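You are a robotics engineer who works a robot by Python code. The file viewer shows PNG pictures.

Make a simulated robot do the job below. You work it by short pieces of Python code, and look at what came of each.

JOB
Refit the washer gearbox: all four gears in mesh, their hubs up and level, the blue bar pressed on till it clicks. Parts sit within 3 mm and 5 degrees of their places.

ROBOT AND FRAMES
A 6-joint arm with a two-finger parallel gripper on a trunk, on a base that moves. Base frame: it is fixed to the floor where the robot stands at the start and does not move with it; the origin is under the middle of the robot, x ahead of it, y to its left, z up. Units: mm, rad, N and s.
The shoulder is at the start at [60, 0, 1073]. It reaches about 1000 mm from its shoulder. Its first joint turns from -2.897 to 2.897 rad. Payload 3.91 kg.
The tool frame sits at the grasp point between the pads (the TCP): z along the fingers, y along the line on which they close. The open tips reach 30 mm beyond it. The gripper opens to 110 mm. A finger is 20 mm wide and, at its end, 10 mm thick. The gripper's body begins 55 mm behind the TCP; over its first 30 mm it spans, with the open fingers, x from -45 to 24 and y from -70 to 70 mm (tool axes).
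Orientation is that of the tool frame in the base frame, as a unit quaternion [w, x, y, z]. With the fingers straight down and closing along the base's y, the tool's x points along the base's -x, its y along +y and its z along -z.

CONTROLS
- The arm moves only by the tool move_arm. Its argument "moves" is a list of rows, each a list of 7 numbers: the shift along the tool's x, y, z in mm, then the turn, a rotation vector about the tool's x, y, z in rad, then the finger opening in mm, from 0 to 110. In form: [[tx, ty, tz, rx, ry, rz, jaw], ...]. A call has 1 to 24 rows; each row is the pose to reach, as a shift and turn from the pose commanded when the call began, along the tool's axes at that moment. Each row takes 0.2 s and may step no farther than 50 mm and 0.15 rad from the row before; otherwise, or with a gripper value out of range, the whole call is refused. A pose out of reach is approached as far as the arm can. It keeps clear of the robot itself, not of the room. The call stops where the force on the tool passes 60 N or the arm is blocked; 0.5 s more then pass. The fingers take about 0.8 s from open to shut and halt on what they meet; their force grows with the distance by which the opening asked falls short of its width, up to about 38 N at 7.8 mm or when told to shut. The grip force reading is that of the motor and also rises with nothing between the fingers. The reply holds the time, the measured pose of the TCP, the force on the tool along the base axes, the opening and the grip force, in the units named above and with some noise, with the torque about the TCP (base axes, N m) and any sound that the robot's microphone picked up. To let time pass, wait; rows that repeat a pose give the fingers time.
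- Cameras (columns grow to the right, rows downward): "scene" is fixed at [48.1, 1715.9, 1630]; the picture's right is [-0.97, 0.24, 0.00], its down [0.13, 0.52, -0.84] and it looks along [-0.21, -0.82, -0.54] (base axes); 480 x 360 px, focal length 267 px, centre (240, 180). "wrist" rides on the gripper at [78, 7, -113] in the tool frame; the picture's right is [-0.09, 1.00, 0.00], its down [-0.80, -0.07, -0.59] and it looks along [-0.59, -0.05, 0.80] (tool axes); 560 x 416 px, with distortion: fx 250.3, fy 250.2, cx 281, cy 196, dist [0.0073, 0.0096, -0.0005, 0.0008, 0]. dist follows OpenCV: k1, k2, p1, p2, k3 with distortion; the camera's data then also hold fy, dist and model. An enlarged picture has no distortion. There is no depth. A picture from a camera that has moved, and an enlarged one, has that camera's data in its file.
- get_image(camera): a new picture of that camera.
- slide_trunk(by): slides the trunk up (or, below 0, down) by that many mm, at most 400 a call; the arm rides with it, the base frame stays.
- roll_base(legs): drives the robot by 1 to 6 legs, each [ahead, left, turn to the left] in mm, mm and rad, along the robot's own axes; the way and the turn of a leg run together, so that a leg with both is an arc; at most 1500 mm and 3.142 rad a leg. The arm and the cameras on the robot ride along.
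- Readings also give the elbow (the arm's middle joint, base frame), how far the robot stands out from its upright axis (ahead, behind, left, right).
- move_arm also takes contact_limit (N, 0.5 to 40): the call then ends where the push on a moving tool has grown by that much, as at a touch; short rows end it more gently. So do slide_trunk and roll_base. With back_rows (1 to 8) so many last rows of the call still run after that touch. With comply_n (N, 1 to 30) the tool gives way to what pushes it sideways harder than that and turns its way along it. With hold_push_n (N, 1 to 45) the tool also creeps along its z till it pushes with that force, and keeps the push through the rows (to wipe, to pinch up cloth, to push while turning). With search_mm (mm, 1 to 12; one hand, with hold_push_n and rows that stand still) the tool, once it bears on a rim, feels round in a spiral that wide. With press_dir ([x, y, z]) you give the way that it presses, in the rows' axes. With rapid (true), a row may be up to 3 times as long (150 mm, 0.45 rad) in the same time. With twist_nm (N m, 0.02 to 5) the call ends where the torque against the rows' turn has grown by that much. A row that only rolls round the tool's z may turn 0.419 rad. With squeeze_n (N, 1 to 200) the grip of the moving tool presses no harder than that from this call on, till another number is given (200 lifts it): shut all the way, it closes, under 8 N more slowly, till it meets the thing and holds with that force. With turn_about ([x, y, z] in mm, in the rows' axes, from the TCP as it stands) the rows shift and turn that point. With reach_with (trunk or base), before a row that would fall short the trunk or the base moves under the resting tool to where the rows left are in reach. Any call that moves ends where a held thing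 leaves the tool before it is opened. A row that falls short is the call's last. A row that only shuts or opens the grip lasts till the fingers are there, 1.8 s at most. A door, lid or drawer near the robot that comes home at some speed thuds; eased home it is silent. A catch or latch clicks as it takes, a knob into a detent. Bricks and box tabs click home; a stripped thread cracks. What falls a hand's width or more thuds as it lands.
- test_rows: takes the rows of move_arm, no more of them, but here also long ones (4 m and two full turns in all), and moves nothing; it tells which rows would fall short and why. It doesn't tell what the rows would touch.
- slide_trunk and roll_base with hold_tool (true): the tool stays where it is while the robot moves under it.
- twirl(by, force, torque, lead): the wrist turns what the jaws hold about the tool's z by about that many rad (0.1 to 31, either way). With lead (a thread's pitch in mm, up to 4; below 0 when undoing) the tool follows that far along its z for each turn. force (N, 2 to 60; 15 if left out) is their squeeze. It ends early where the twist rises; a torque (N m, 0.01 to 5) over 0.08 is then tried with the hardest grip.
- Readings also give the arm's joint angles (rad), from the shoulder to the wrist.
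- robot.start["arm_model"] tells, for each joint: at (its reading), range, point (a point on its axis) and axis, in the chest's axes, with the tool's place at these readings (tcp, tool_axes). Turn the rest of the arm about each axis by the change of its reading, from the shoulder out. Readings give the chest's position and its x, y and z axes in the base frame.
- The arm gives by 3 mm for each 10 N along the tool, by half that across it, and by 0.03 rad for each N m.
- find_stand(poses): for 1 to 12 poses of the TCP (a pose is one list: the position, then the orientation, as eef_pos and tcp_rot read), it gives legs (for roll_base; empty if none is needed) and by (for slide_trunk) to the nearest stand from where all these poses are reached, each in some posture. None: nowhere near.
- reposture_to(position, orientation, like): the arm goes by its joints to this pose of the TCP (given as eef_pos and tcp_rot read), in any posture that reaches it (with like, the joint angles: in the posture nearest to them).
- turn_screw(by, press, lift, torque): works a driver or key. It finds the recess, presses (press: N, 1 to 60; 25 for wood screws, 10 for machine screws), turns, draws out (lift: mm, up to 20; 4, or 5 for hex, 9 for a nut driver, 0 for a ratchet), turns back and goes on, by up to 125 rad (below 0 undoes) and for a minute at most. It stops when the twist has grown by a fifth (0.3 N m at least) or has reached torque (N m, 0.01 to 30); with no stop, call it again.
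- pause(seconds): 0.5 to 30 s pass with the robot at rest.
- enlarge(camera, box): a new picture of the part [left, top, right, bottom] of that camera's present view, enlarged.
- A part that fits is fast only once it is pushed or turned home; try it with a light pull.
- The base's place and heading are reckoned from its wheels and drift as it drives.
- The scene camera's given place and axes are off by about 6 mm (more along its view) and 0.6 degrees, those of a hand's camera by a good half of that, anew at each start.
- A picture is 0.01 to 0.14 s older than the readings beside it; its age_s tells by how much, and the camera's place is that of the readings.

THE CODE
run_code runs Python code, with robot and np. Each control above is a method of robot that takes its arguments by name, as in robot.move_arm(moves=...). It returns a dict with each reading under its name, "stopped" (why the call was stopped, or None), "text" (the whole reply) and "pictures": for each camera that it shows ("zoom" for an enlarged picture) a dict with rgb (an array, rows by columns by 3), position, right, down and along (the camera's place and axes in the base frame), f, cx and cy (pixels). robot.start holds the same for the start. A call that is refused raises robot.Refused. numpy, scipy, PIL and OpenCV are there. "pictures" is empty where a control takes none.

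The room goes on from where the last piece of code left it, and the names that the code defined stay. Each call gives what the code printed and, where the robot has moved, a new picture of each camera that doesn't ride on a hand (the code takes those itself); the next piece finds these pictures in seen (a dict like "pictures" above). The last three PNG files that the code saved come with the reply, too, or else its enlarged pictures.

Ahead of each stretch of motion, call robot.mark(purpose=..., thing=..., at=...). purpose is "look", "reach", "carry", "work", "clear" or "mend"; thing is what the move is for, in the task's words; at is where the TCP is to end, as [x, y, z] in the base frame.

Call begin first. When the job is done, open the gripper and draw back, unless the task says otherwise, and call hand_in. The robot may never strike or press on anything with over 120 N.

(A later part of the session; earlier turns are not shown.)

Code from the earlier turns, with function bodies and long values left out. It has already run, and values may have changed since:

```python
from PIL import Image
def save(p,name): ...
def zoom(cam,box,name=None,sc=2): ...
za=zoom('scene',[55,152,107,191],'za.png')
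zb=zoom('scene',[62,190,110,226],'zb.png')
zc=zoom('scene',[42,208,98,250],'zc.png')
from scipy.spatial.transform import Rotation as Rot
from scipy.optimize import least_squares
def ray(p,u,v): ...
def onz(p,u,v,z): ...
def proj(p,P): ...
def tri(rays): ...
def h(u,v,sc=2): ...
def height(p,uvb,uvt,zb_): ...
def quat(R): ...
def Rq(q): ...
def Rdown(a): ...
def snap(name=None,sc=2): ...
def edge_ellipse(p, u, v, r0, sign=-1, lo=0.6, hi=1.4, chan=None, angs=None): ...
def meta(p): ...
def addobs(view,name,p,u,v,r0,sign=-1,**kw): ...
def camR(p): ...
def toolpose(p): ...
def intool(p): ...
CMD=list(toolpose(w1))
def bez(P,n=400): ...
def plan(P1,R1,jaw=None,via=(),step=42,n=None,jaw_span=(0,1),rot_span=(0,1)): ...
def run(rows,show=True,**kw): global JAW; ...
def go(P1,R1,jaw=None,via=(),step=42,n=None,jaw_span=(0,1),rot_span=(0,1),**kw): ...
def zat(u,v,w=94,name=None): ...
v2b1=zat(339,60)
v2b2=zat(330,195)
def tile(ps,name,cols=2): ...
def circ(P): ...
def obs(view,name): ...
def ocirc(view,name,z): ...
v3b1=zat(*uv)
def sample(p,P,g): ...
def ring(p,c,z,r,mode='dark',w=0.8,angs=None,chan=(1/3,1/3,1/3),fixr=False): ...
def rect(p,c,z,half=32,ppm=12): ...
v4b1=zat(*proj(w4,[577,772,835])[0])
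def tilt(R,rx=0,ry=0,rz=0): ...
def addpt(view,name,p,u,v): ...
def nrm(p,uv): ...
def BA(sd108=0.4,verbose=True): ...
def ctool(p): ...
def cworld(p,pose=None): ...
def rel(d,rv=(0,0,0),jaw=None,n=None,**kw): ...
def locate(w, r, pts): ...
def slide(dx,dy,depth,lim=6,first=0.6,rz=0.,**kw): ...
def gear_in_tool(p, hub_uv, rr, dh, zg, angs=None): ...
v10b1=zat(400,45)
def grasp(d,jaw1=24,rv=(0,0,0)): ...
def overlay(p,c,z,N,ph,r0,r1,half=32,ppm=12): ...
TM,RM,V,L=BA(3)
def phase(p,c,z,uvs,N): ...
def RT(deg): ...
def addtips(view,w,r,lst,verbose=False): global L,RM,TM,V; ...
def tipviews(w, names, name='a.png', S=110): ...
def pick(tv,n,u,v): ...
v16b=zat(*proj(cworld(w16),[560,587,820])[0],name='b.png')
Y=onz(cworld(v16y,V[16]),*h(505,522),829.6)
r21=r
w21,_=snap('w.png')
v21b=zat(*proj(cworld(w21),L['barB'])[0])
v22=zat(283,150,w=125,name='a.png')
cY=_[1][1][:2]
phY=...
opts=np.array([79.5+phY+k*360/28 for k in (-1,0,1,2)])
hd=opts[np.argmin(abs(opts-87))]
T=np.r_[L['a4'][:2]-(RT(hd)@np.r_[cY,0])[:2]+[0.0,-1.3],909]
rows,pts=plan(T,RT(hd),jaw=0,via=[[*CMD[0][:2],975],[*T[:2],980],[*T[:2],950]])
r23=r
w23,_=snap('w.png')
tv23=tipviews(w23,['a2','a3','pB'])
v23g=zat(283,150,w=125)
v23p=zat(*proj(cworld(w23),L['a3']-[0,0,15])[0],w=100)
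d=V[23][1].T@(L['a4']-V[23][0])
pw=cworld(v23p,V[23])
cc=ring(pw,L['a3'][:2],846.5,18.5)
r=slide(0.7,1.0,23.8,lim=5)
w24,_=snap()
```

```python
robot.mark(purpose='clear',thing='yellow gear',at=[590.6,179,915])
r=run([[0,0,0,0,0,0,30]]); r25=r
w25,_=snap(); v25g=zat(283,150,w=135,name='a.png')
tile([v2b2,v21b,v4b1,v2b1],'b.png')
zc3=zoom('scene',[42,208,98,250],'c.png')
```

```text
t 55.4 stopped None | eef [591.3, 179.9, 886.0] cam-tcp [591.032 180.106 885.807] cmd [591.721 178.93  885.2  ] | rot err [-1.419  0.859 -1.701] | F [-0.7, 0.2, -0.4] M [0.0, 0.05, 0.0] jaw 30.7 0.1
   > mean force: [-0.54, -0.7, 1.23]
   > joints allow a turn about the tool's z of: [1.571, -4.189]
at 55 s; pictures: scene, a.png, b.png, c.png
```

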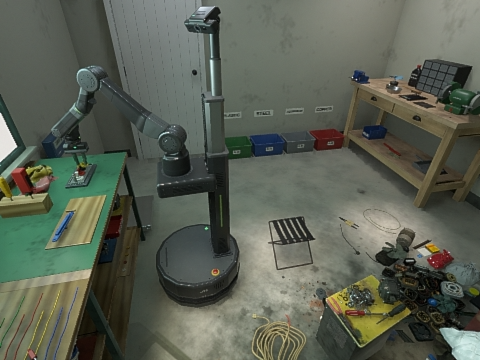

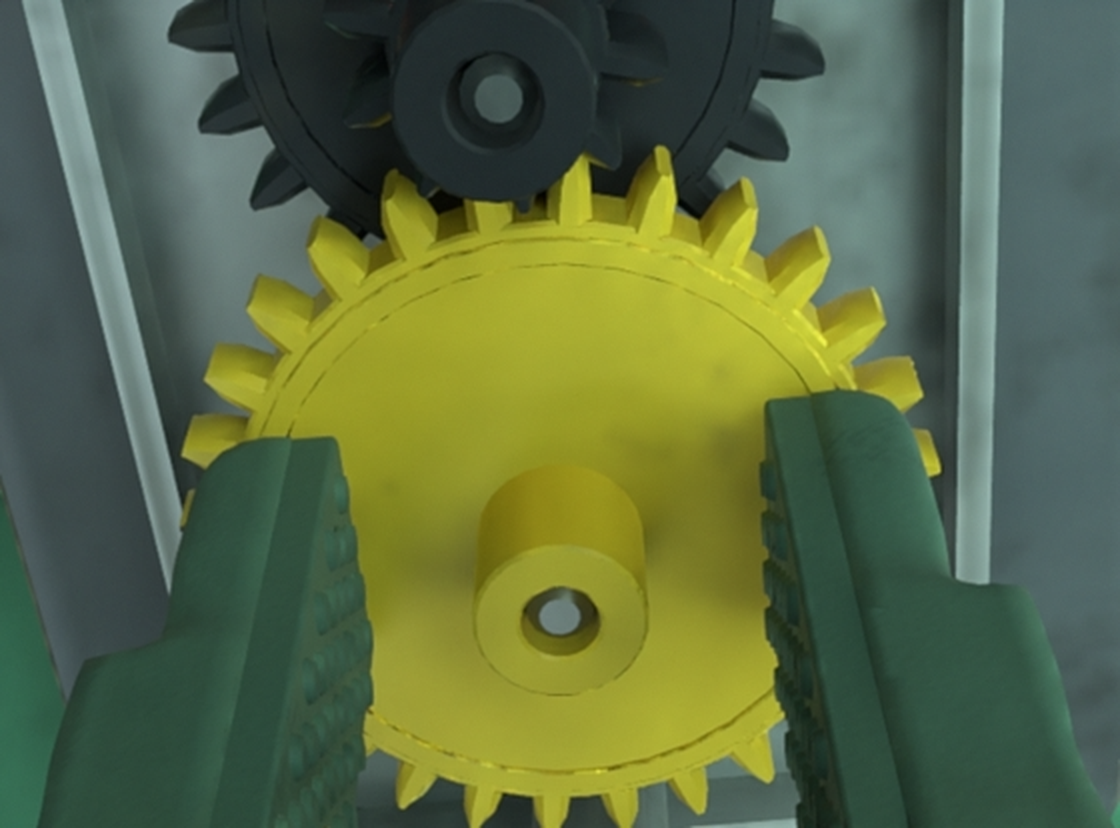

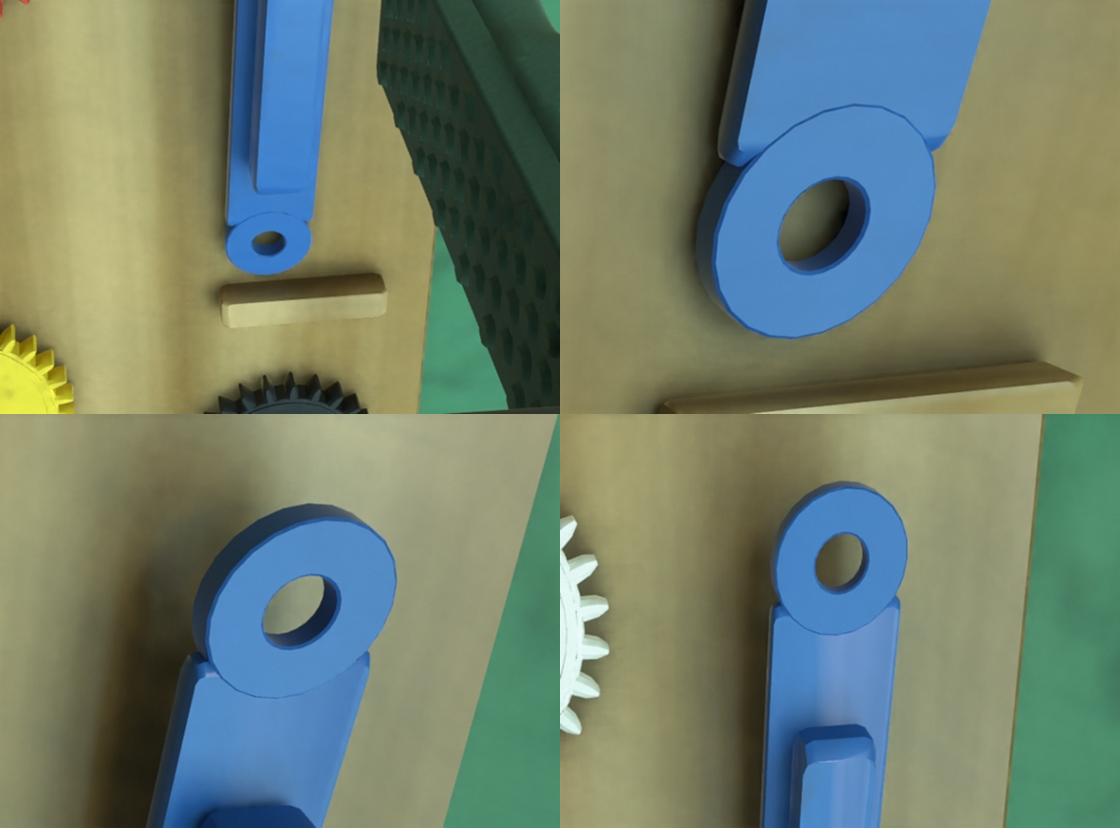

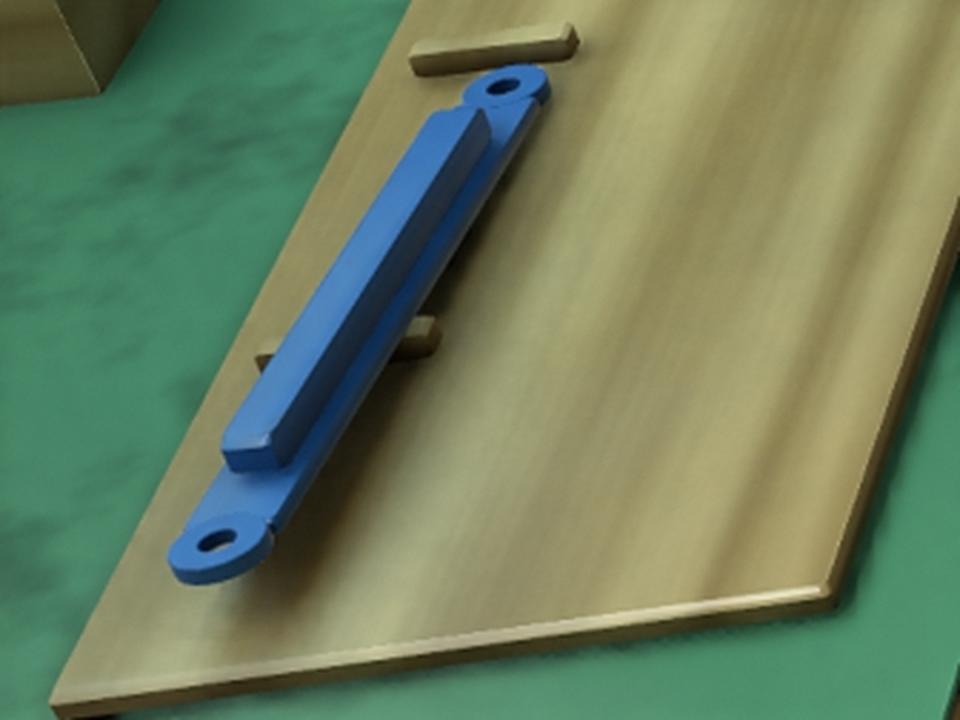

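```python
addtips(25,w25,r25,[('a3',v25g,498,98),('a4',v25g,559,617)])
addpt(2,'barA',v2b1,282.3*2,148.8*2); addpt(4,'barA',v4b1,302*2,197.5*2); addpt(3,'barA',v3b1,295.5*2,204*2)
addtips(21,w21,r21,[('barB',v21b,264*2,225.5*2)])
def unit(v): return v/np.linalg.norm(v)
bA,bB=L['barA'],L['barB']; ex=unit(bA-bB); print(bA,bB,np.linalg.norm(bA-bB),'tilt',np.degrees(np.arcsin(ex[2])),'heading',np.degrees(np.arctan2(ex[1],ex[0])),'posts',L['pA'],L['pB'],np.linalg.norm(L['pA']-L['pB']))
ey=unit(np.cross([0,0,-1.],ex)); ez=np.cross(ex,ey); RB=np.stack([ex,ey,ez],1); CB=(bA+bB)/2
for n,a,b in [('rib top L',(246,360),(261,115)),('rib top R',(313,349),(385,105)),('rib foot L',(233,322),(231,68)),('rib foot R',(305,311),(345,51))]:
    X,e=tri([ray(cworld(v2b1,V[2]),*a),ray(cworld(v10b1,V[10]),*b)]); print(n,RB.T@(X-CB),e[0])
def onplane(p,u,v,X0,n):
    o,d=ray(p,u,v); return o+d*((X0-o)@n)/(d@n)
p=cworld(v16b,V[16])
for uv in [(437,300),(865,305),(570,312),(735,312)]: print(RB.T@(onplane(p,*h(*uv),CB,ez)-CB))
print('hub top yellow',tri([ray(cworld(v25g,V[25]),*h(560,621)),(L['a4'],np.array([0,0,1.]))]))
```

```text
pose [591.026 180.441 885.568] heading 86.2491155918778 zaxis [-0.002  0.002 -1.   ]
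  res a3 [-0.083  0.094]
  res a4 [ 0.03  -0.279]
pose [482.493 540.514 869.054] heading 87.23432076272665 zaxis [-0.004 -0.002 -1.   ]
  res barB [ 0.1   -0.099]
[579.279 771.05  829.041] [564.697 586.904 817.585] 185.07741563350666 tilt 3.549036886981092 heading 85.47233024856537 posts [598.326 325.149 878.352] [588.443 139.458 878.352] 185.95332735944066
rib top L [ 67.593  -7.257 -18.598] 0.6582256359222968
rib top R [ 67.437   3.94  -15.679] 0.3559407066863671
rib foot L [ 70.469  -7.809 -10.043] 0.09175972468664288
rib foot R [70.053  4.53  -4.091] 0.5082956099380793
[-91.347 -10.013  -0.   ]
[-92.9    10.112   0.   ]
[-92.238  -3.817  -0.   ]
[-92.762   3.963   0.   ]
hub top yellow (array([590.571, 178.863, 865.971]), [np.float64(0.035389850557958916), np.float64(0.03538985055780737)])
at 55 s; pictures: none, as the robot has not moved
```

```python
G=CB+15.5*ex-30.7*ez
robot.mark(purpose='reach',thing='blue bar',at=[float(x) for x in G])
T=G-22*ez+[0.7,-1.7,-0.5]
rows,pts=plan(T,tilt(RB,0.003,0.0015,0.002),jaw=30,via=[[*CMD[0][:2],990],[T[0],T[1]-5,955]]); print(pts)
r=run(rows); r26=r
w26,_=snap('w.png')
v26a=zat(272,35,name='a.png'); v26m=zat(282,150,name='b.png'); v26e=zat(287,205); v26n=zat(277,92)
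```

```text
[[591.686 179.927 893.046]
 [591.218 193.007 912.47 ]
 [589.973 227.876 930.84 ]
 [588.549 267.768 941.053]
 [587.094 308.568 946.801]
 [585.629 349.673 949.719]
 [584.161 390.875 950.53 ]
 [582.695 432.076 949.581]
 [581.233 473.208 947.019]
 [579.778 514.207 942.838]
 [578.333 554.985 936.875]
 [576.905 595.377 928.711]
 [575.512 634.979 917.353]
 [574.264 670.838 900.692]
 [573.709 687.37  883.973]
 [573.652 689.447 876.371]]
t 59.8 stopped None | eef [571.7, 690.1, 876.4] cam-tcp [573.291 689.984 877.183] cmd [573.652 689.447 876.371] | rot err [-1.181  0.231  1.808] | F [-0.4, 0.9, -0.6] M [-0.01, -0.02, -0.03] jaw 30.7 0.1
   > joints allow a turn about the tool's z of: [0.873, -5.061]
at 60 s; pictures: scene, w.png, a.png, b.png
```

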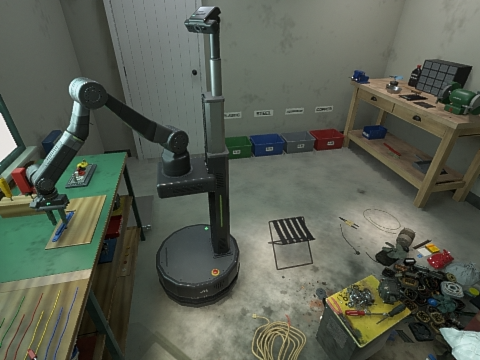

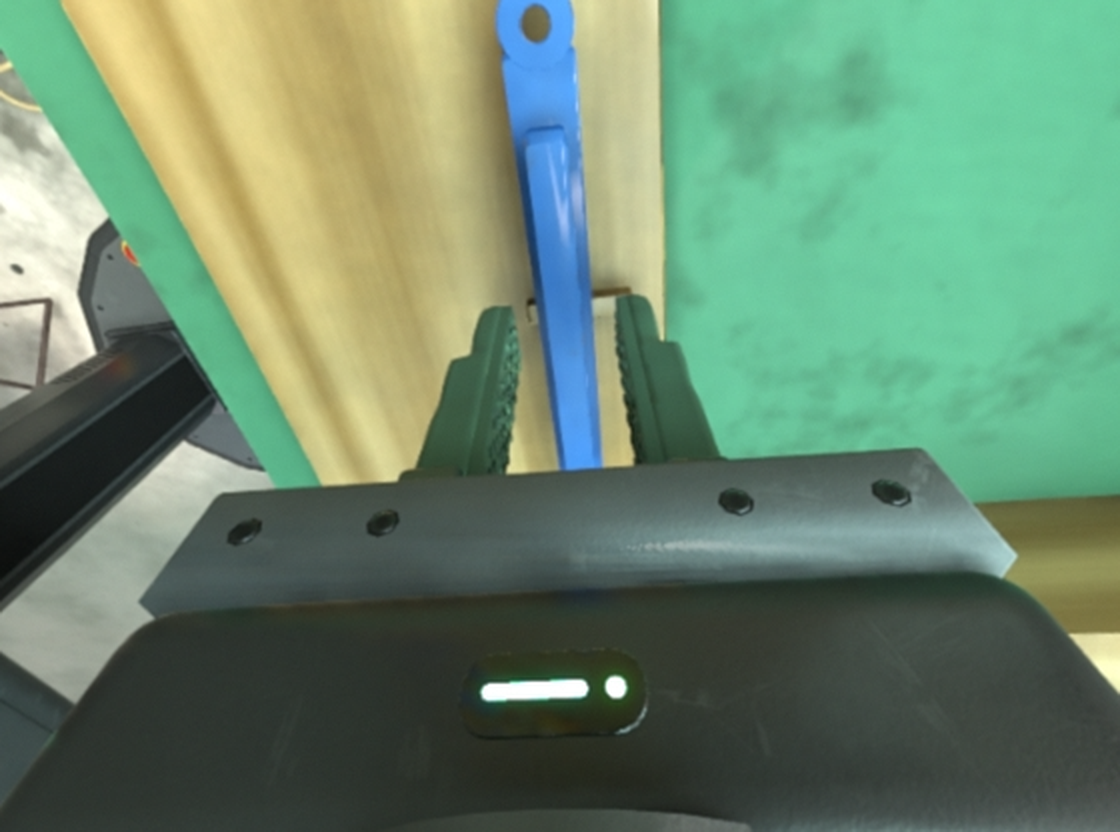

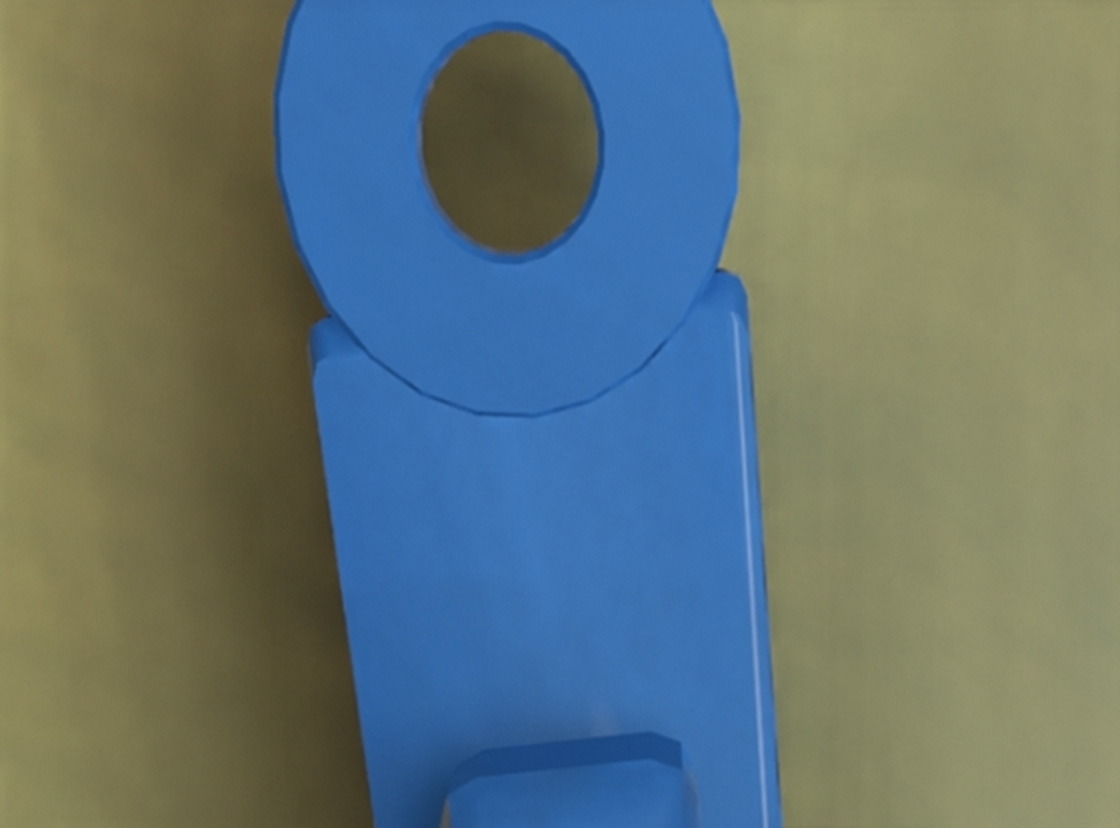

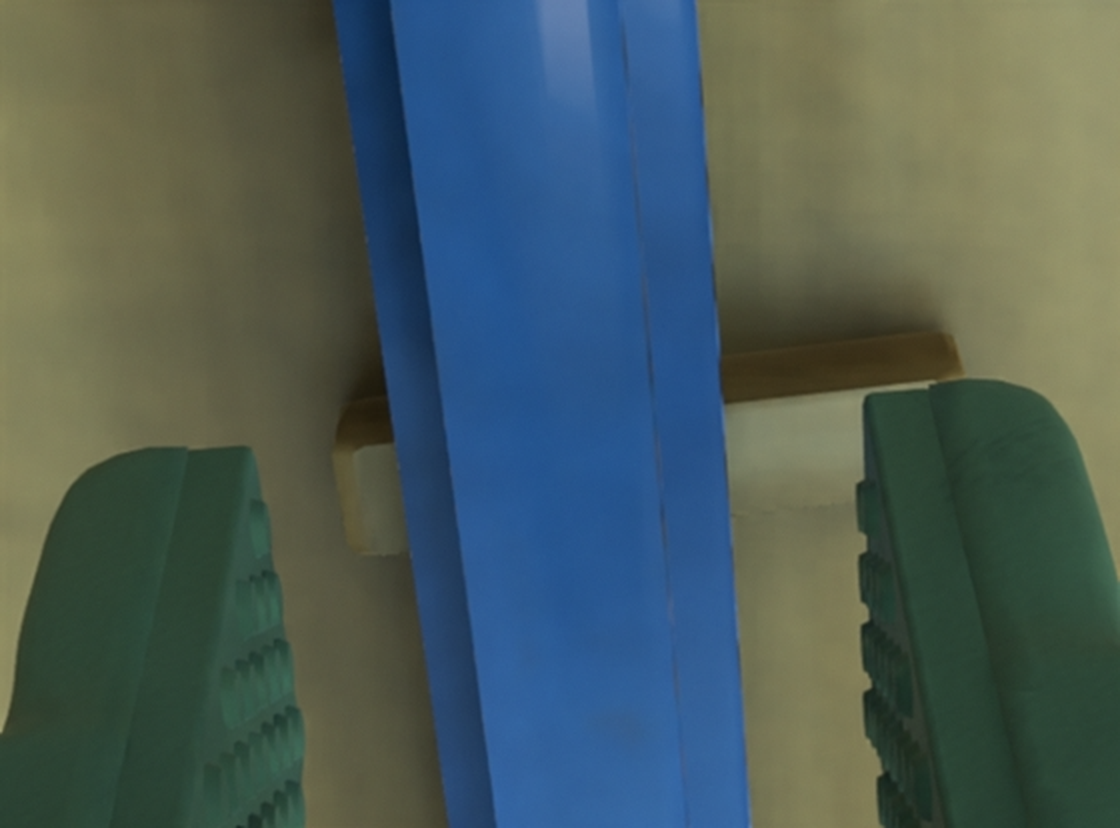

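```python
addtips(26,w26,r26,[('barA',v26a,510.5,143)])
P,R=V[26]; a=R.T@(L['barA']-P); b=R.T@(L['barB']-P); print(a,b,np.linalg.norm(a-b))
for p,uvs in [(v26a,[(274,125),(740,125),(340,560),(763,530)]),(v26m,[(334,10),(696,5),(446,815),(749,815)])]:
    print([onz(ctool(p),*h(*uv),53.5) for uv in uvs])
print('rib',[onz(ctool(v26m),*h(*uv),43) for uv in [(392,10),(621,10),(496,815),(690,815)]])
print('rest',[onz(ctool(v26m),*h(*uv),58) for uv in [(760,402),(760,512)]])
```

```text
pose [573.417 690.175 876.775] heading 85.64832504559612 zaxis [ 0.003  0.064 -0.998]
  res barA [ 0.206 -0.077]
[78.423 -0.967 50.912] [-107.228   -0.877   52.775] 185.66020591819282
[array([ 80.018, -11.448,  53.5  ]), array([78.111,  9.111, 53.5  ]), array([ 63.23 , -11.164,  53.5  ]), array([62.601,  8.988, 53.5  ])]
[array([ 24.314, -11.13 ,  53.5  ]), array([22.737,  9.048, 53.5  ]), array([-30.059, -11.007,  53.5  ]), array([-31.906,   9.154,  53.5  ])]
rib [array([27.53 , -6.994, 43.   ]), array([26.429,  4.945, 43.   ]), array([-23.38 ,  -6.788,  43.   ]), array([-24.487,   5.297,  43.   ])]
rest [array([-4.036, 11.534, 58.   ]), array([-11.722,  11.15 ,  58.   ])]
at 60 s; pictures: none, as the robot has not moved
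```

```python
r=grasp([0.5,-0.8,20.8],jaw1=22,rv=(0,0.005,0)); r27=r
w27,_=snap('w.png'); v27a=zat(272,35,name='a.png'); v27n=zat(278,115,name='b.png')
```

```text
t 61.5 stopped None | eef [571.6, 693.4, 856.2] cam-tcp [572.293 692.688 856.922] cmd [572.961 691.352 855.649] | rot err [-0.365  3.911  0.267] | F [-0.2, -0.3, -0.3] M [-0.02, -0.01, 0.0] jaw 10.7 38.4
   > joints allow a turn about the tool's z of: [0.873, -5.061]
at 61 s; pictures: scene, w.png, a.png, b.png
```

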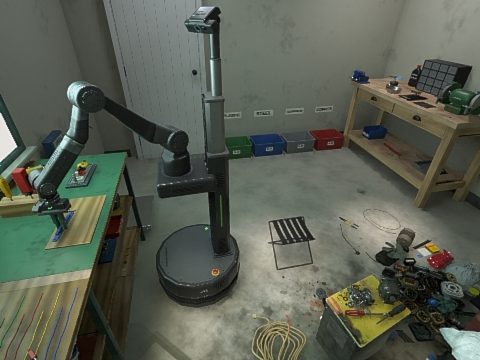

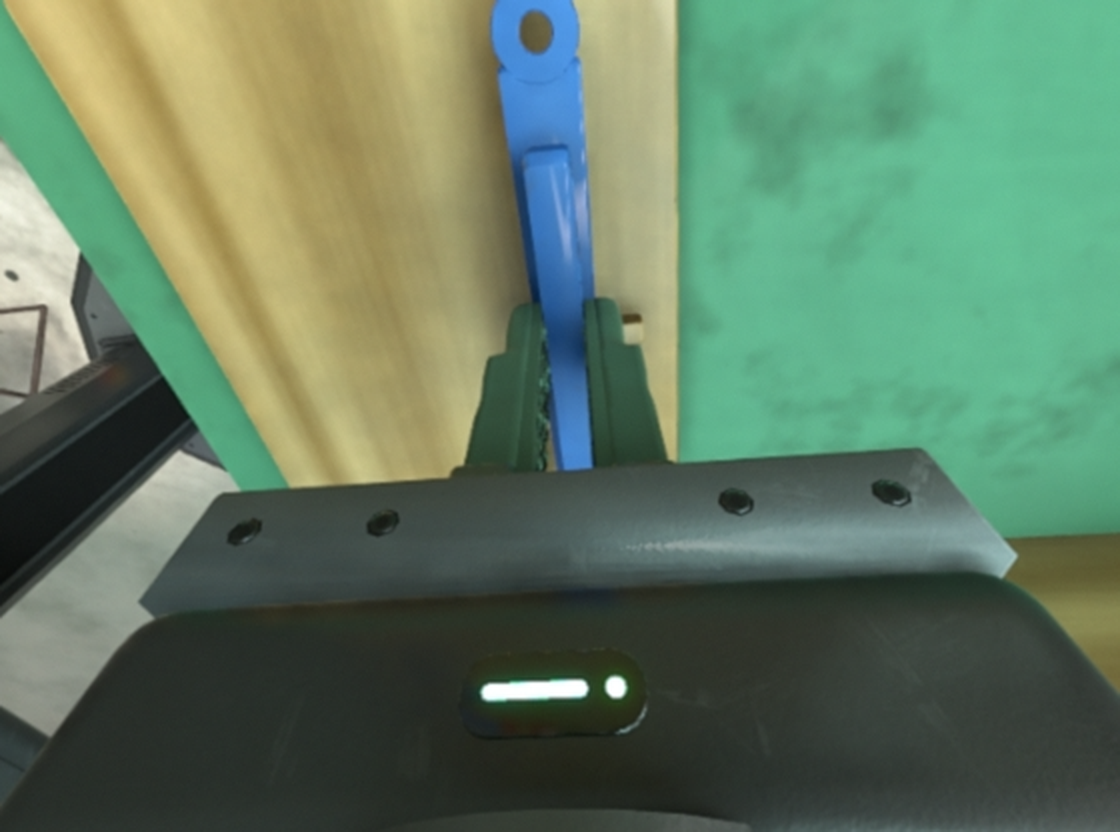

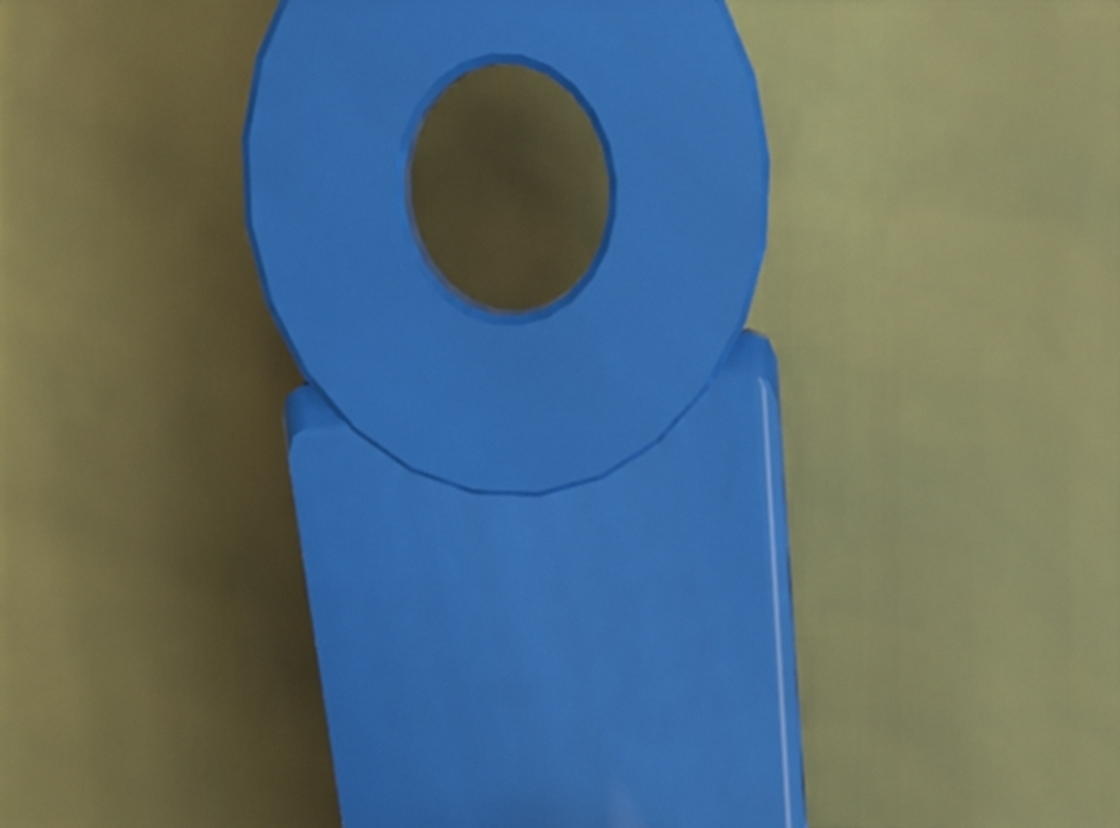

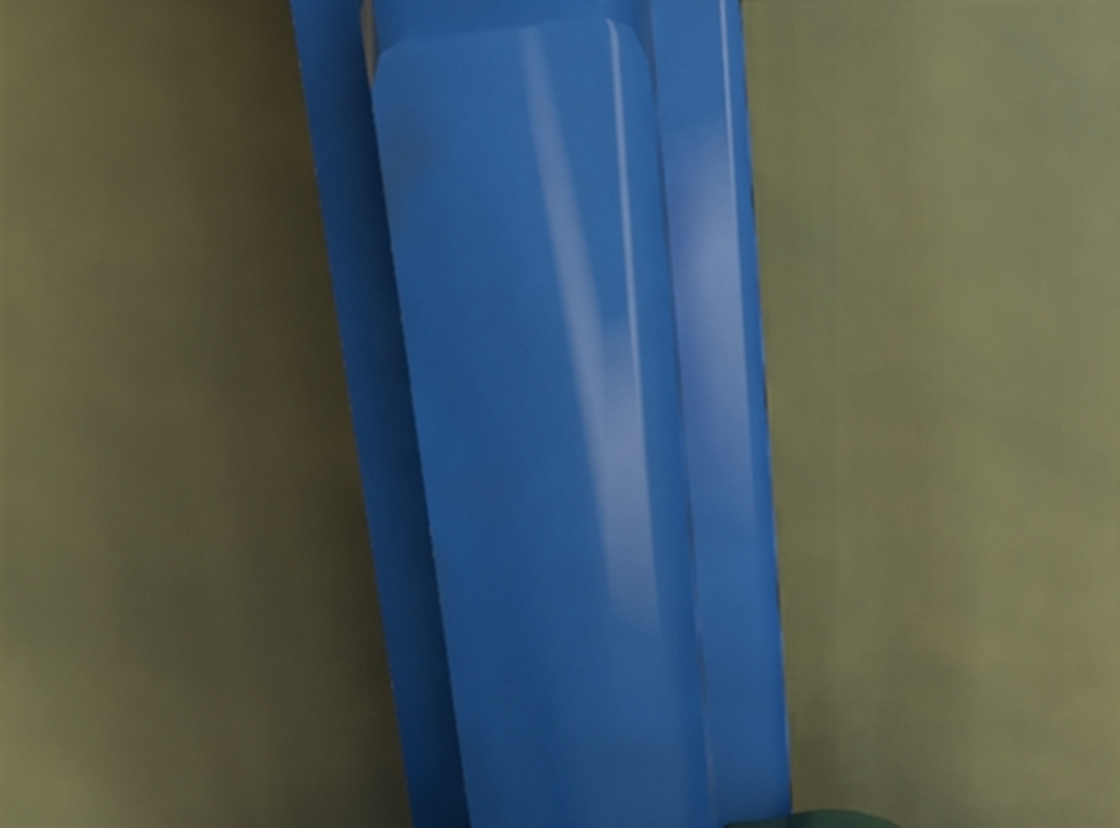

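```python
hA=onz(ctool(v27a),*h(509,190),31); print(hA,[onz(ctool(v27a),*h(*uv),31) for uv in [(242,160),(771,160)]])
dirn=unit(L['pA']-L['pB']); hd=np.degrees(np.arctan2(dirn[1],dirn[0]))
T=np.r_[L['pA'][:2]-(RT(hd)@np.r_[hA[:2],0])[:2]+[0.4,-1.3],920]
robot.mark(purpose='carry',thing='blue bar',at=[float(T[0]),float(T[1]),905])
rows,pts=plan(T,RT(hd),jaw=0,via=[[*CMD[0][:2],975],[*T[:2],965],[*T[:2],950]],rot_span=(0.03,0.7)); print(pts)
r=run(rows); r28=r
w28,_=snap('w.png'); v28a=zat(272,35,name='a.png'); v28n=zat(278,115); z28=zoom('scene',[55,146,107,185],'c.png')
```

```text
[77.049 -0.322 31.   ] [array([ 78.929, -10.433,  31.   ]), array([77.051,  9.827, 31.   ])]
[[572.996 690.653 863.239]
 [573.481 680.906 883.699]
 [574.966 651.106 907.104]
 [576.782 614.671 922.627]
 [578.683 576.527 933.389]
 [580.62  537.659 941.174]
 [582.575 498.421 946.82 ]
 [584.541 458.974 950.758]
 [586.513 419.406 953.191]
 [588.488 379.775 954.149]
 [590.463 340.14  953.443]
 [592.432 300.624 950.381]
 [594.286 263.426 942.444]
 [595.086 247.381 927.603]
 [595.111 246.881 920.   ]]
t 65.6 stopped None | eef [596.0, 247.9, 920.9] cam-tcp [594.683 248.515 920.185] cmd [595.111 246.881 920.   ] | rot err [-2.471  0.868  0.439] | F [-0.3, 0.3, -1.2] M [-0.04, -0.02, -0.02] jaw 10.7 37.8
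   > joints allow a turn about the tool's z of: [1.571, -4.363]
at 66 s; pictures: scene, w.png, a.png, c.png
```

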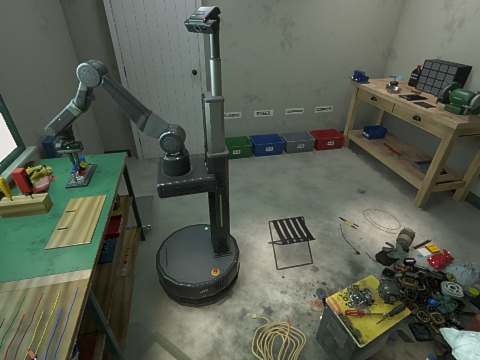

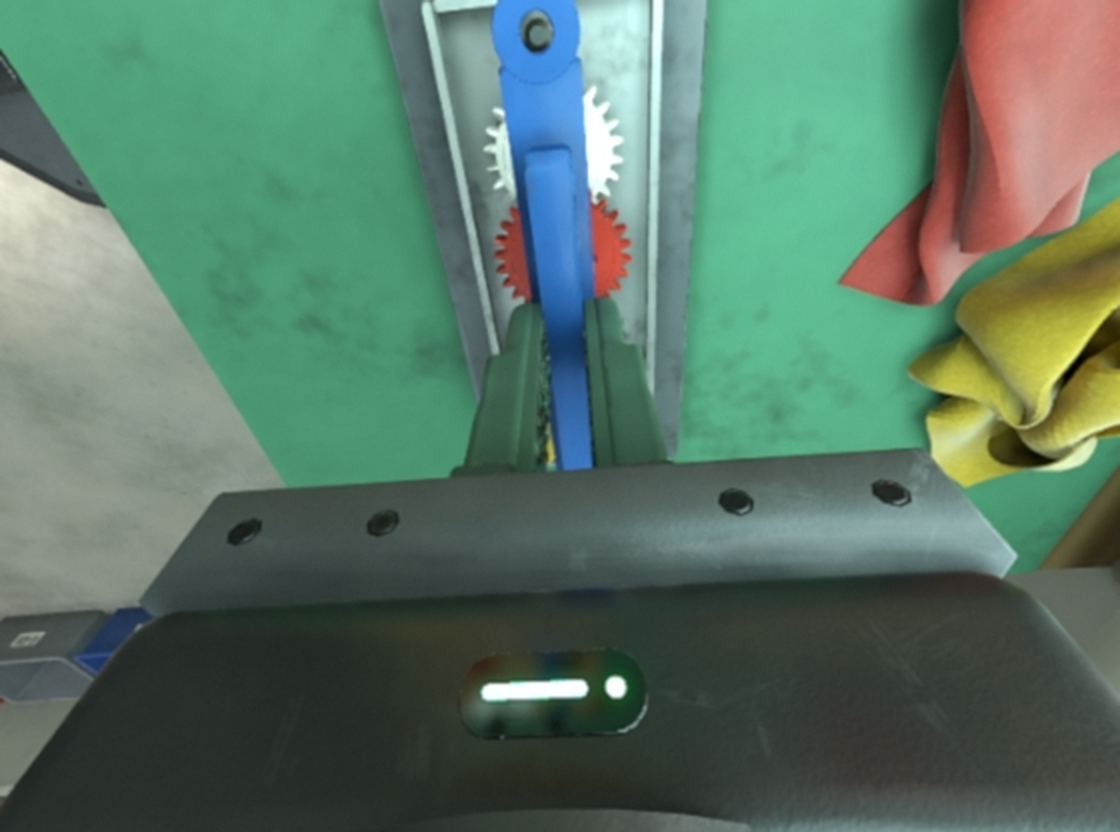

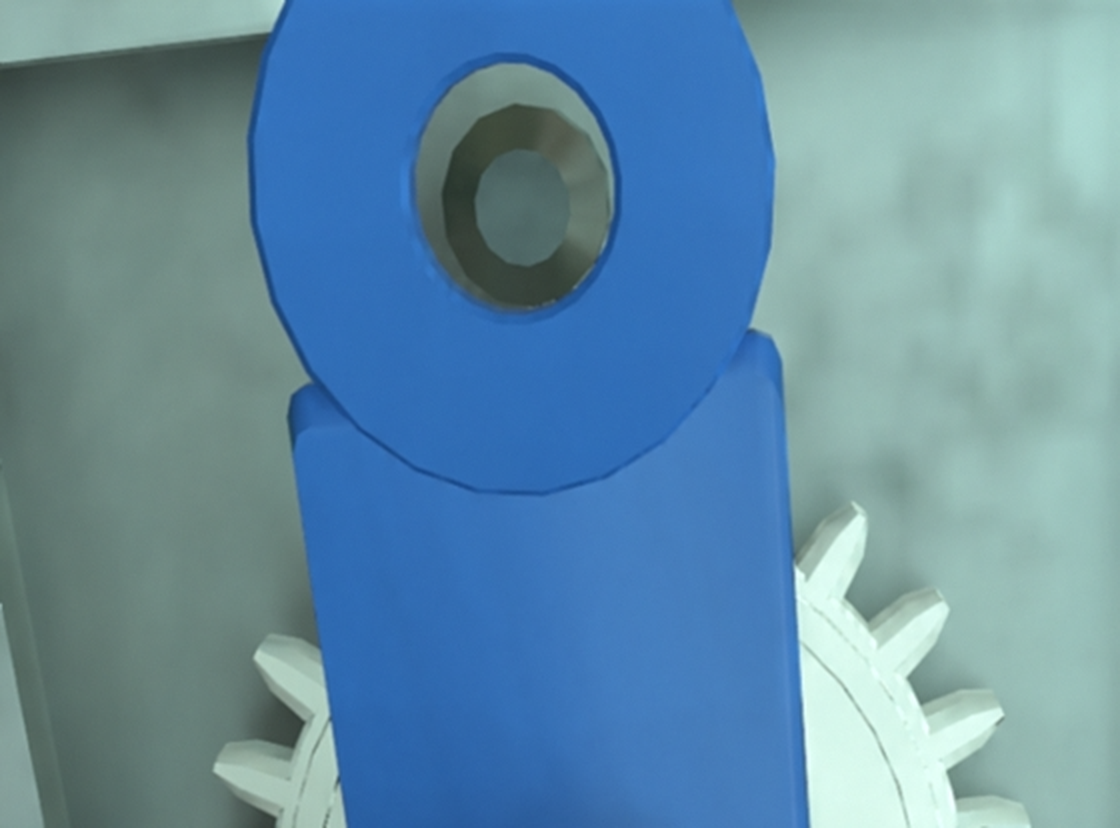

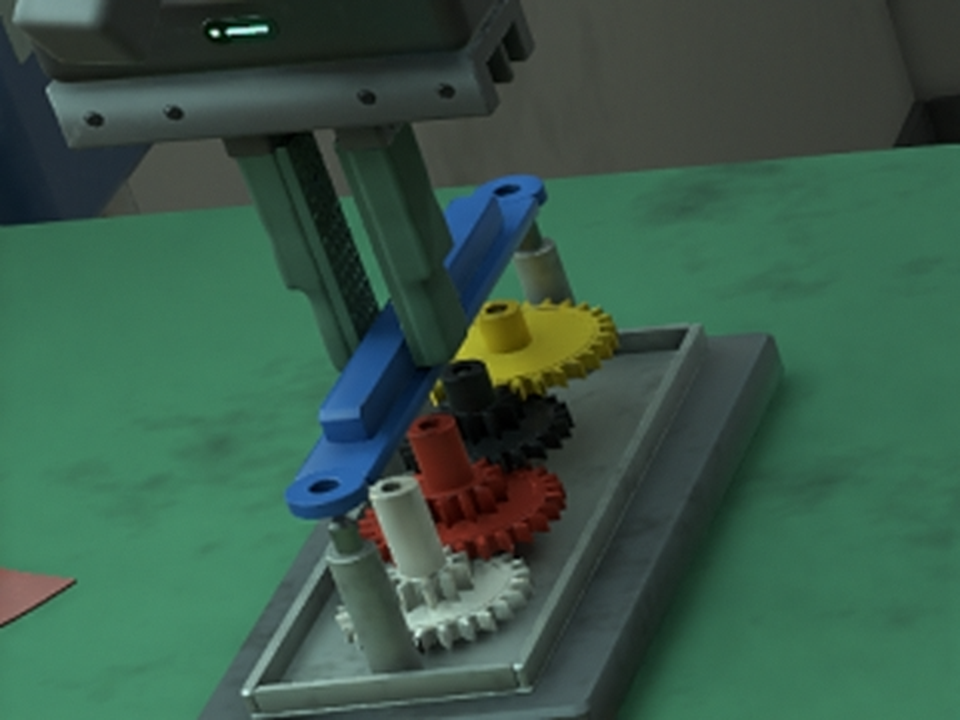

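```python
v28j=zat(215,35); v28l=zat(243,150); v28r=zat(325,150); v28e=zat(287,205)
tile([v28j,v28e,v28l,v28r],'b.png')
addtips(28,w28,r28,[('pA',v28a,522,208)])
P,R=V[28]; hA=onz(ctool(v28a),*h(513,189),31); print('hole',hA,'pA',R.T@(L['pA']-P),'pB',R.T@(L['pB']-P))
# scene camera, corrected on the known tips
sp=[('pB',(524,110)),('a4',(500,205)),('a3',(463,267)),('a2',(430,323)),('a1',(393,385)),('pA',(341,413))]
def scam(p,x):
    q=dict(p); M=Rot.from_rotvec(x[3:]/1000).as_matrix()@camR(p); q.update(position=np.array(p['position'])+x[:3],right=M[:,0],down=M[:,1],along=M[:,2]); return q
pts=[(za,L[n],uv) for n,uv in sp]+[(zc,L['barA'],(217,540)),(zc,L['barB'],(505,86)),(zc,L['red'],(636,198)),(zb,Y,(590,247))]
s=least_squares(lambda x:np.r_[np.ravel([(proj(scam(meta(p),x),X)[0]-h(*uv))/0.5 for p,X,uv in pts]),x[:3]/10,x[3:]/12],np.zeros(6)); SX=s.x; print(SX,np.round(s.fun,1))
for n,uv in [('pA',(323,486)),('pB',(508,189))]:
    print(n,onplane(scam(z28,SX),*h(*uv),L[n],dirn)-L[n])
for n,uv in [('a1',(392,486)),('a2',(430,424)),('a3',(463,368)),('a4',(499,309))]:
    print(n,onplane(scam(z28,SX),*h(*uv),L[n],dirn)-L[n])
print([onz(ctool(v28n),*h(*uv),32) for uv in [(293,10),(745,10),(412,800),(792,790)]])
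```

```text
pose [595.004 248.877 920.545] heading 87.10715006535084 zaxis [-0.003  0.001 -1.   ]
  res pA [-0.115 -0.16 ]
hole [77.066 -0.162 31.   ] pA [76.238 -0.385 42.278] pB [-109.715   -0.902   42.141]
[-3.834  0.902 -2.436  6.195 -1.079 -7.071] [-1.6  0.7  0.   0.8  1.1 -0.8  0.6 -0.4  0.8 -0.5 -1.3 -1.1  0.8 -0.1  0.2  0.8 -2.2 -1.3  1.4  1.8 -0.4  0.1 -0.2  0.5 -0.1 -0.6]
pA [ 0.549 -0.029 12.353]
pB [ 0.793 -0.042 11.688]
a1 [-0.47   0.025  3.097]
a2 [-0.792  0.042  3.114]
a3 [-0.612  0.033  3.06 ]
a4 [-0.487  0.026  2.617]
[array([ 50.289, -10.232,  32.   ]), array([48.428,  9.916, 32.   ]), array([11.577, -9.9  , 32.   ]), array([10.321,  9.993, 32.   ])]
at 66 s; pictures: b.png
```

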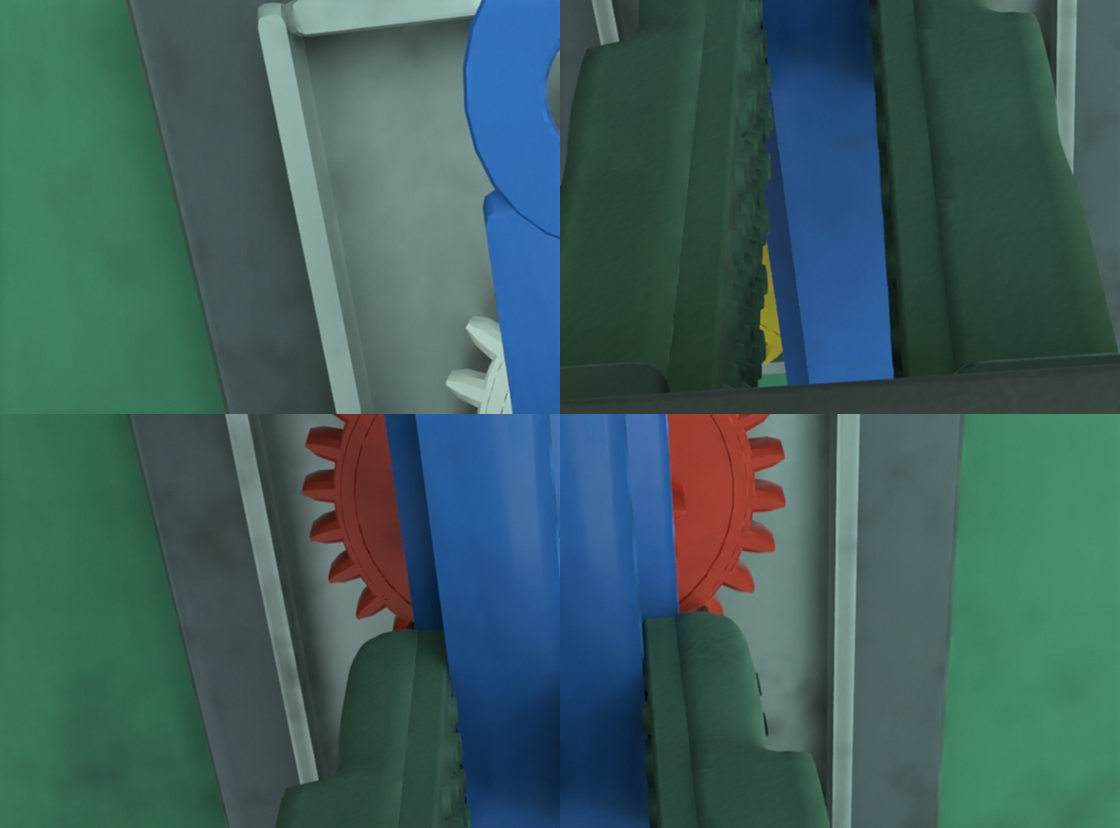

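```python
robot.mark(purpose='work',thing='blue bar',at=[594.4,248,904])
r=slide(-0.8,-0.1,17.5,lim=8,rz=0.0025); r29=r
w29,_=snap(); v29a=zat(272,35,name='a.png'); z29=zoom('scene',[55,146,107,185],'c.png')
```

```text
t 66.9 stopped None | eef [593.8, 248.8, 903.8] cam-tcp [593.983 247.917 904.779] cmd [594.944 246.14  902.498] | rot err [-6.203  1.192  0.829] | F [0.5, 1.6, 5.0] M [-0.16, -0.01, -0.14] jaw 10.7 37.8
   > joints allow a turn about the tool's z of: [1.571, -4.363]
   > heard: snap
at 67 s; pictures: scene, a.png, c.png
```

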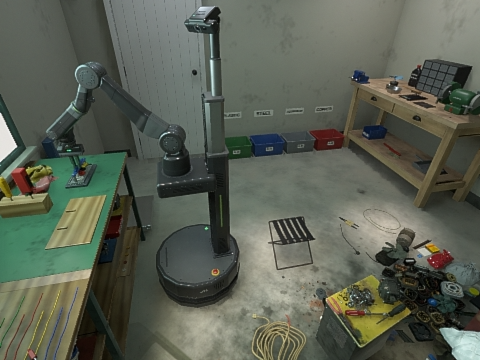

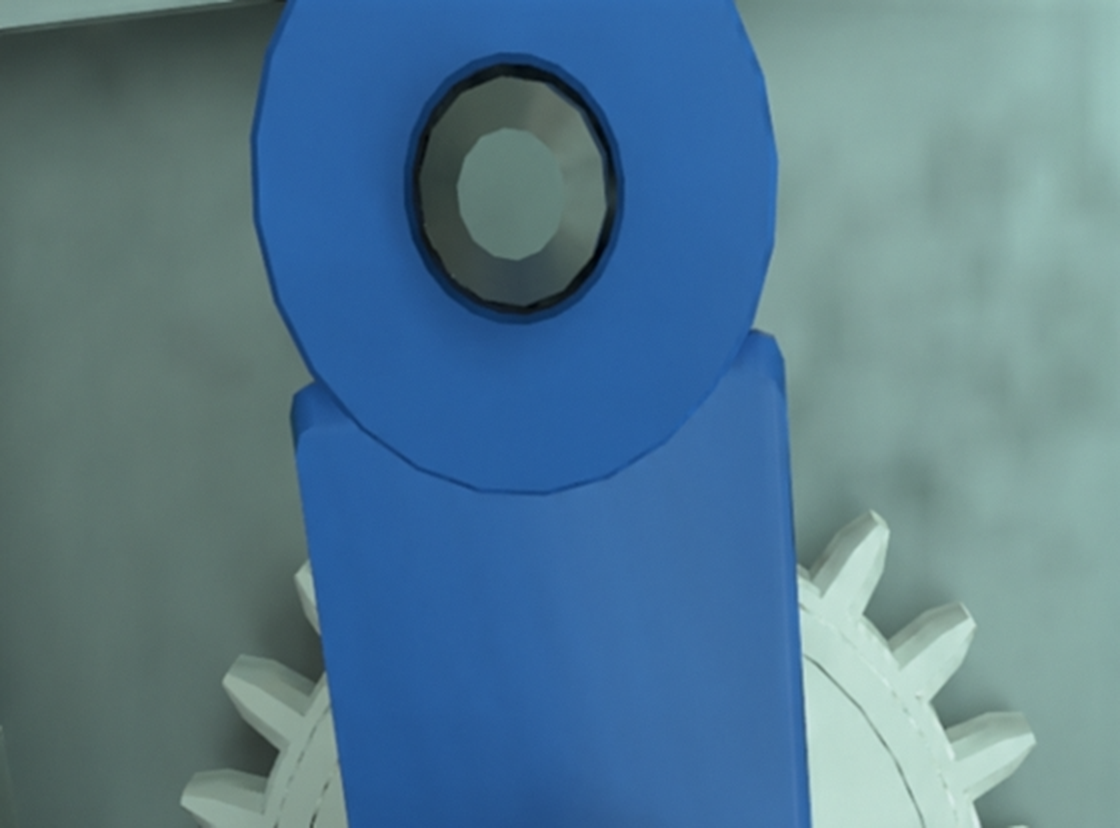

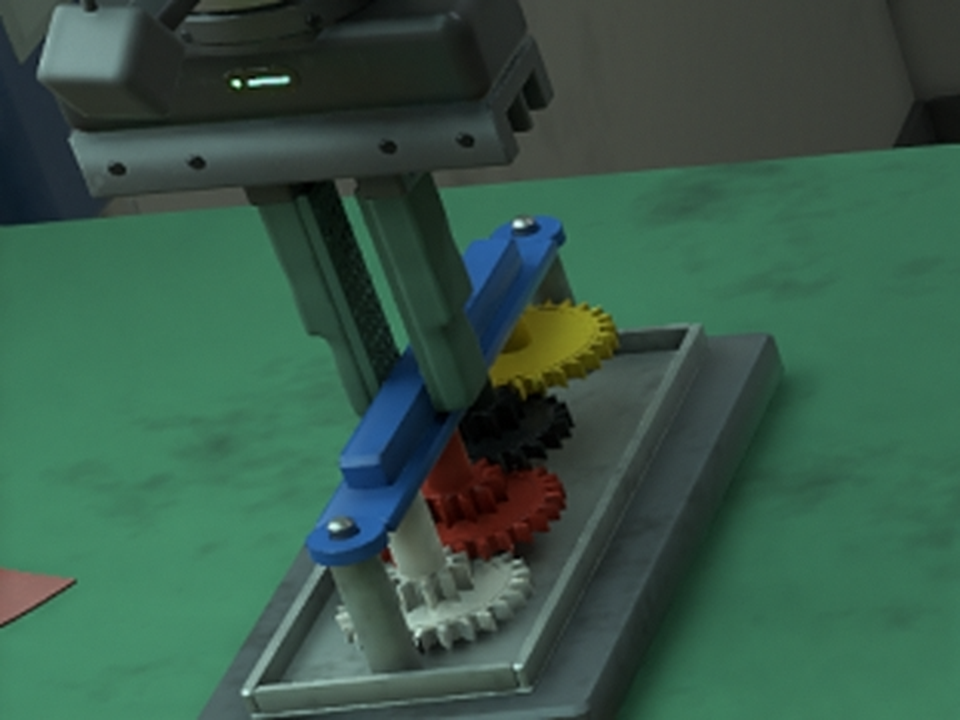

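```python
r=run([[0,0,2,0,0,0,0],[0,0,4,0,0,0,0]]); z30=zoom('scene',[55,146,107,185])
r=run([[0,0,-3,0,0,0,0],[0,0,-6,0,0,0,0],[0,0,-8,0,0,0,0]]); z31=zoom('scene',[55,146,107,185]); w31,_=snap(); v31a=zat(272,35)
tile([z30,z31],'c.png'); tile([v29a,v31a],'a.png')
```

```text
t 67.5 stopped None | eef [593.8, 248.8, 903.7] cam-tcp [594.021 247.967 904.8  ] cmd [594.937 246.152 898.498] | rot err [-6.636  0.067  0.967] | F [1.9, 3.8, 15.2] M [-0.11, 0.08, -0.1] jaw 10.7 37.8
   > joints allow a turn about the tool's z of: [1.571, -4.363]
t 68.3 stopped None | eef [593.9, 248.7, 903.8] cam-tcp [594.008 247.912 904.811] cmd [594.95  246.128 906.498] | rot err [-5.347  1.05   0.935] | F [1.4, 3.4, -3.7] M [-0.07, -0.11, -0.05] jaw 10.7 37.9
   > joints allow a turn about the tool's z of: [1.571, -4.363]
at 68 s; pictures: scene, c.png, a.png
```

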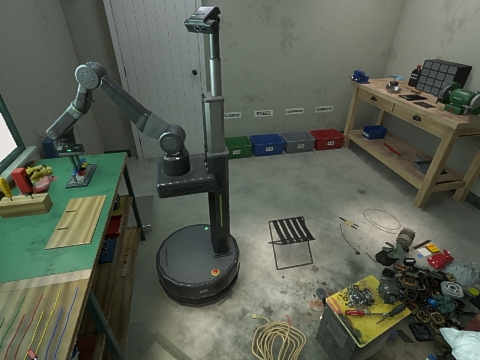

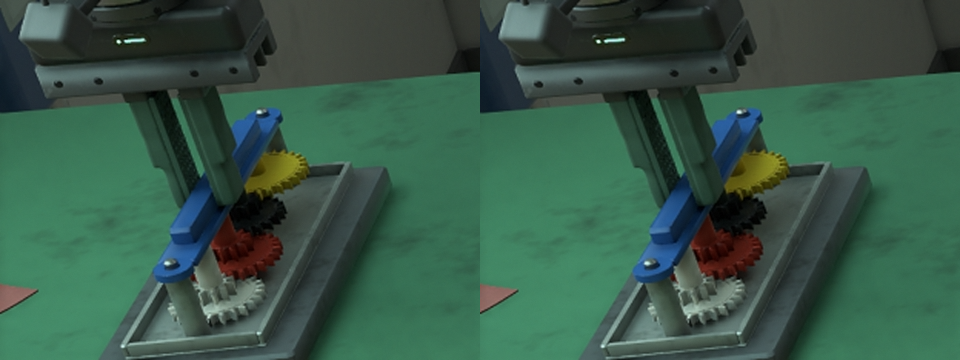

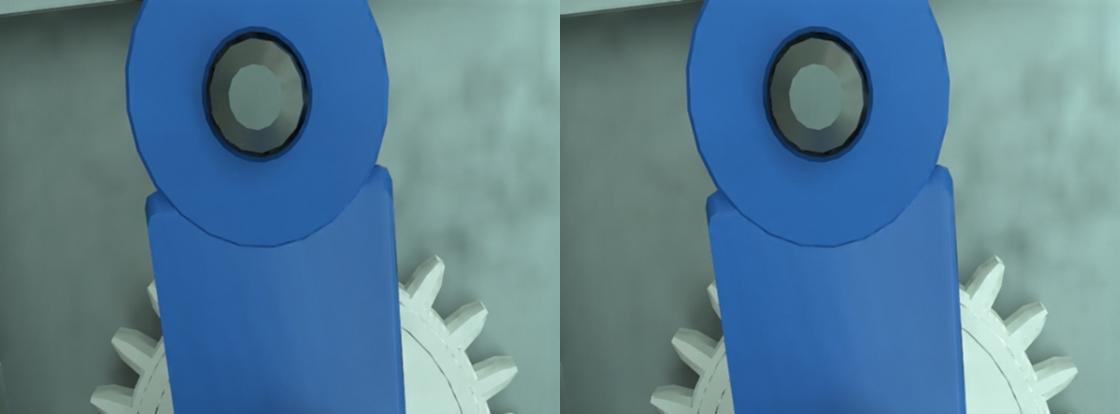

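```python
T=np.array([535,272,1010.])
robot.mark(purpose='clear',thing='blue bar',at=[535,272,1010])
rows,pts=plan(T,CMD[1],jaw=60,via=[[*CMD[0][:2],985]])
rows=[[0,0,1.5,0,0,0,40]]+[q[:6]+[40+20*(i+1)/len(rows)] for i,q in enumerate(rows)]; print(pts)
r=run(rows)
w32,_=snap('w.png'); v32=zat(*proj(cworld(w32),[593,232,850])[0],w=230,name='a.png'); z32=zoom('scene',[55,152,107,191],'c.png')
```

```text
[[ 594.816  246.185  913.795]
 [ 592.59   247.146  935.537]
 [ 581.091  252.109  969.618]
 [ 558.594  261.818  996.318]
 [ 541.187  269.33  1007.199]
 [ 535.     272.    1010.   ]]
t 70.1 stopped None | eef [533.2, 273.3, 1011.5] cam-tcp [ 534.646  274.443 1011.407] cmd [ 535.  272. 1010.] | rot err [-4.87   3.898  3.011] | F [-0.4, 0.0, 0.1] M [0.0, -0.02, 0.02] jaw 59.8 0.0
   > joints allow a turn about the tool's z of: [1.571, -4.363]
   > heard: pop
at 70 s; pictures: scene, w.png, a.png, c.png
```

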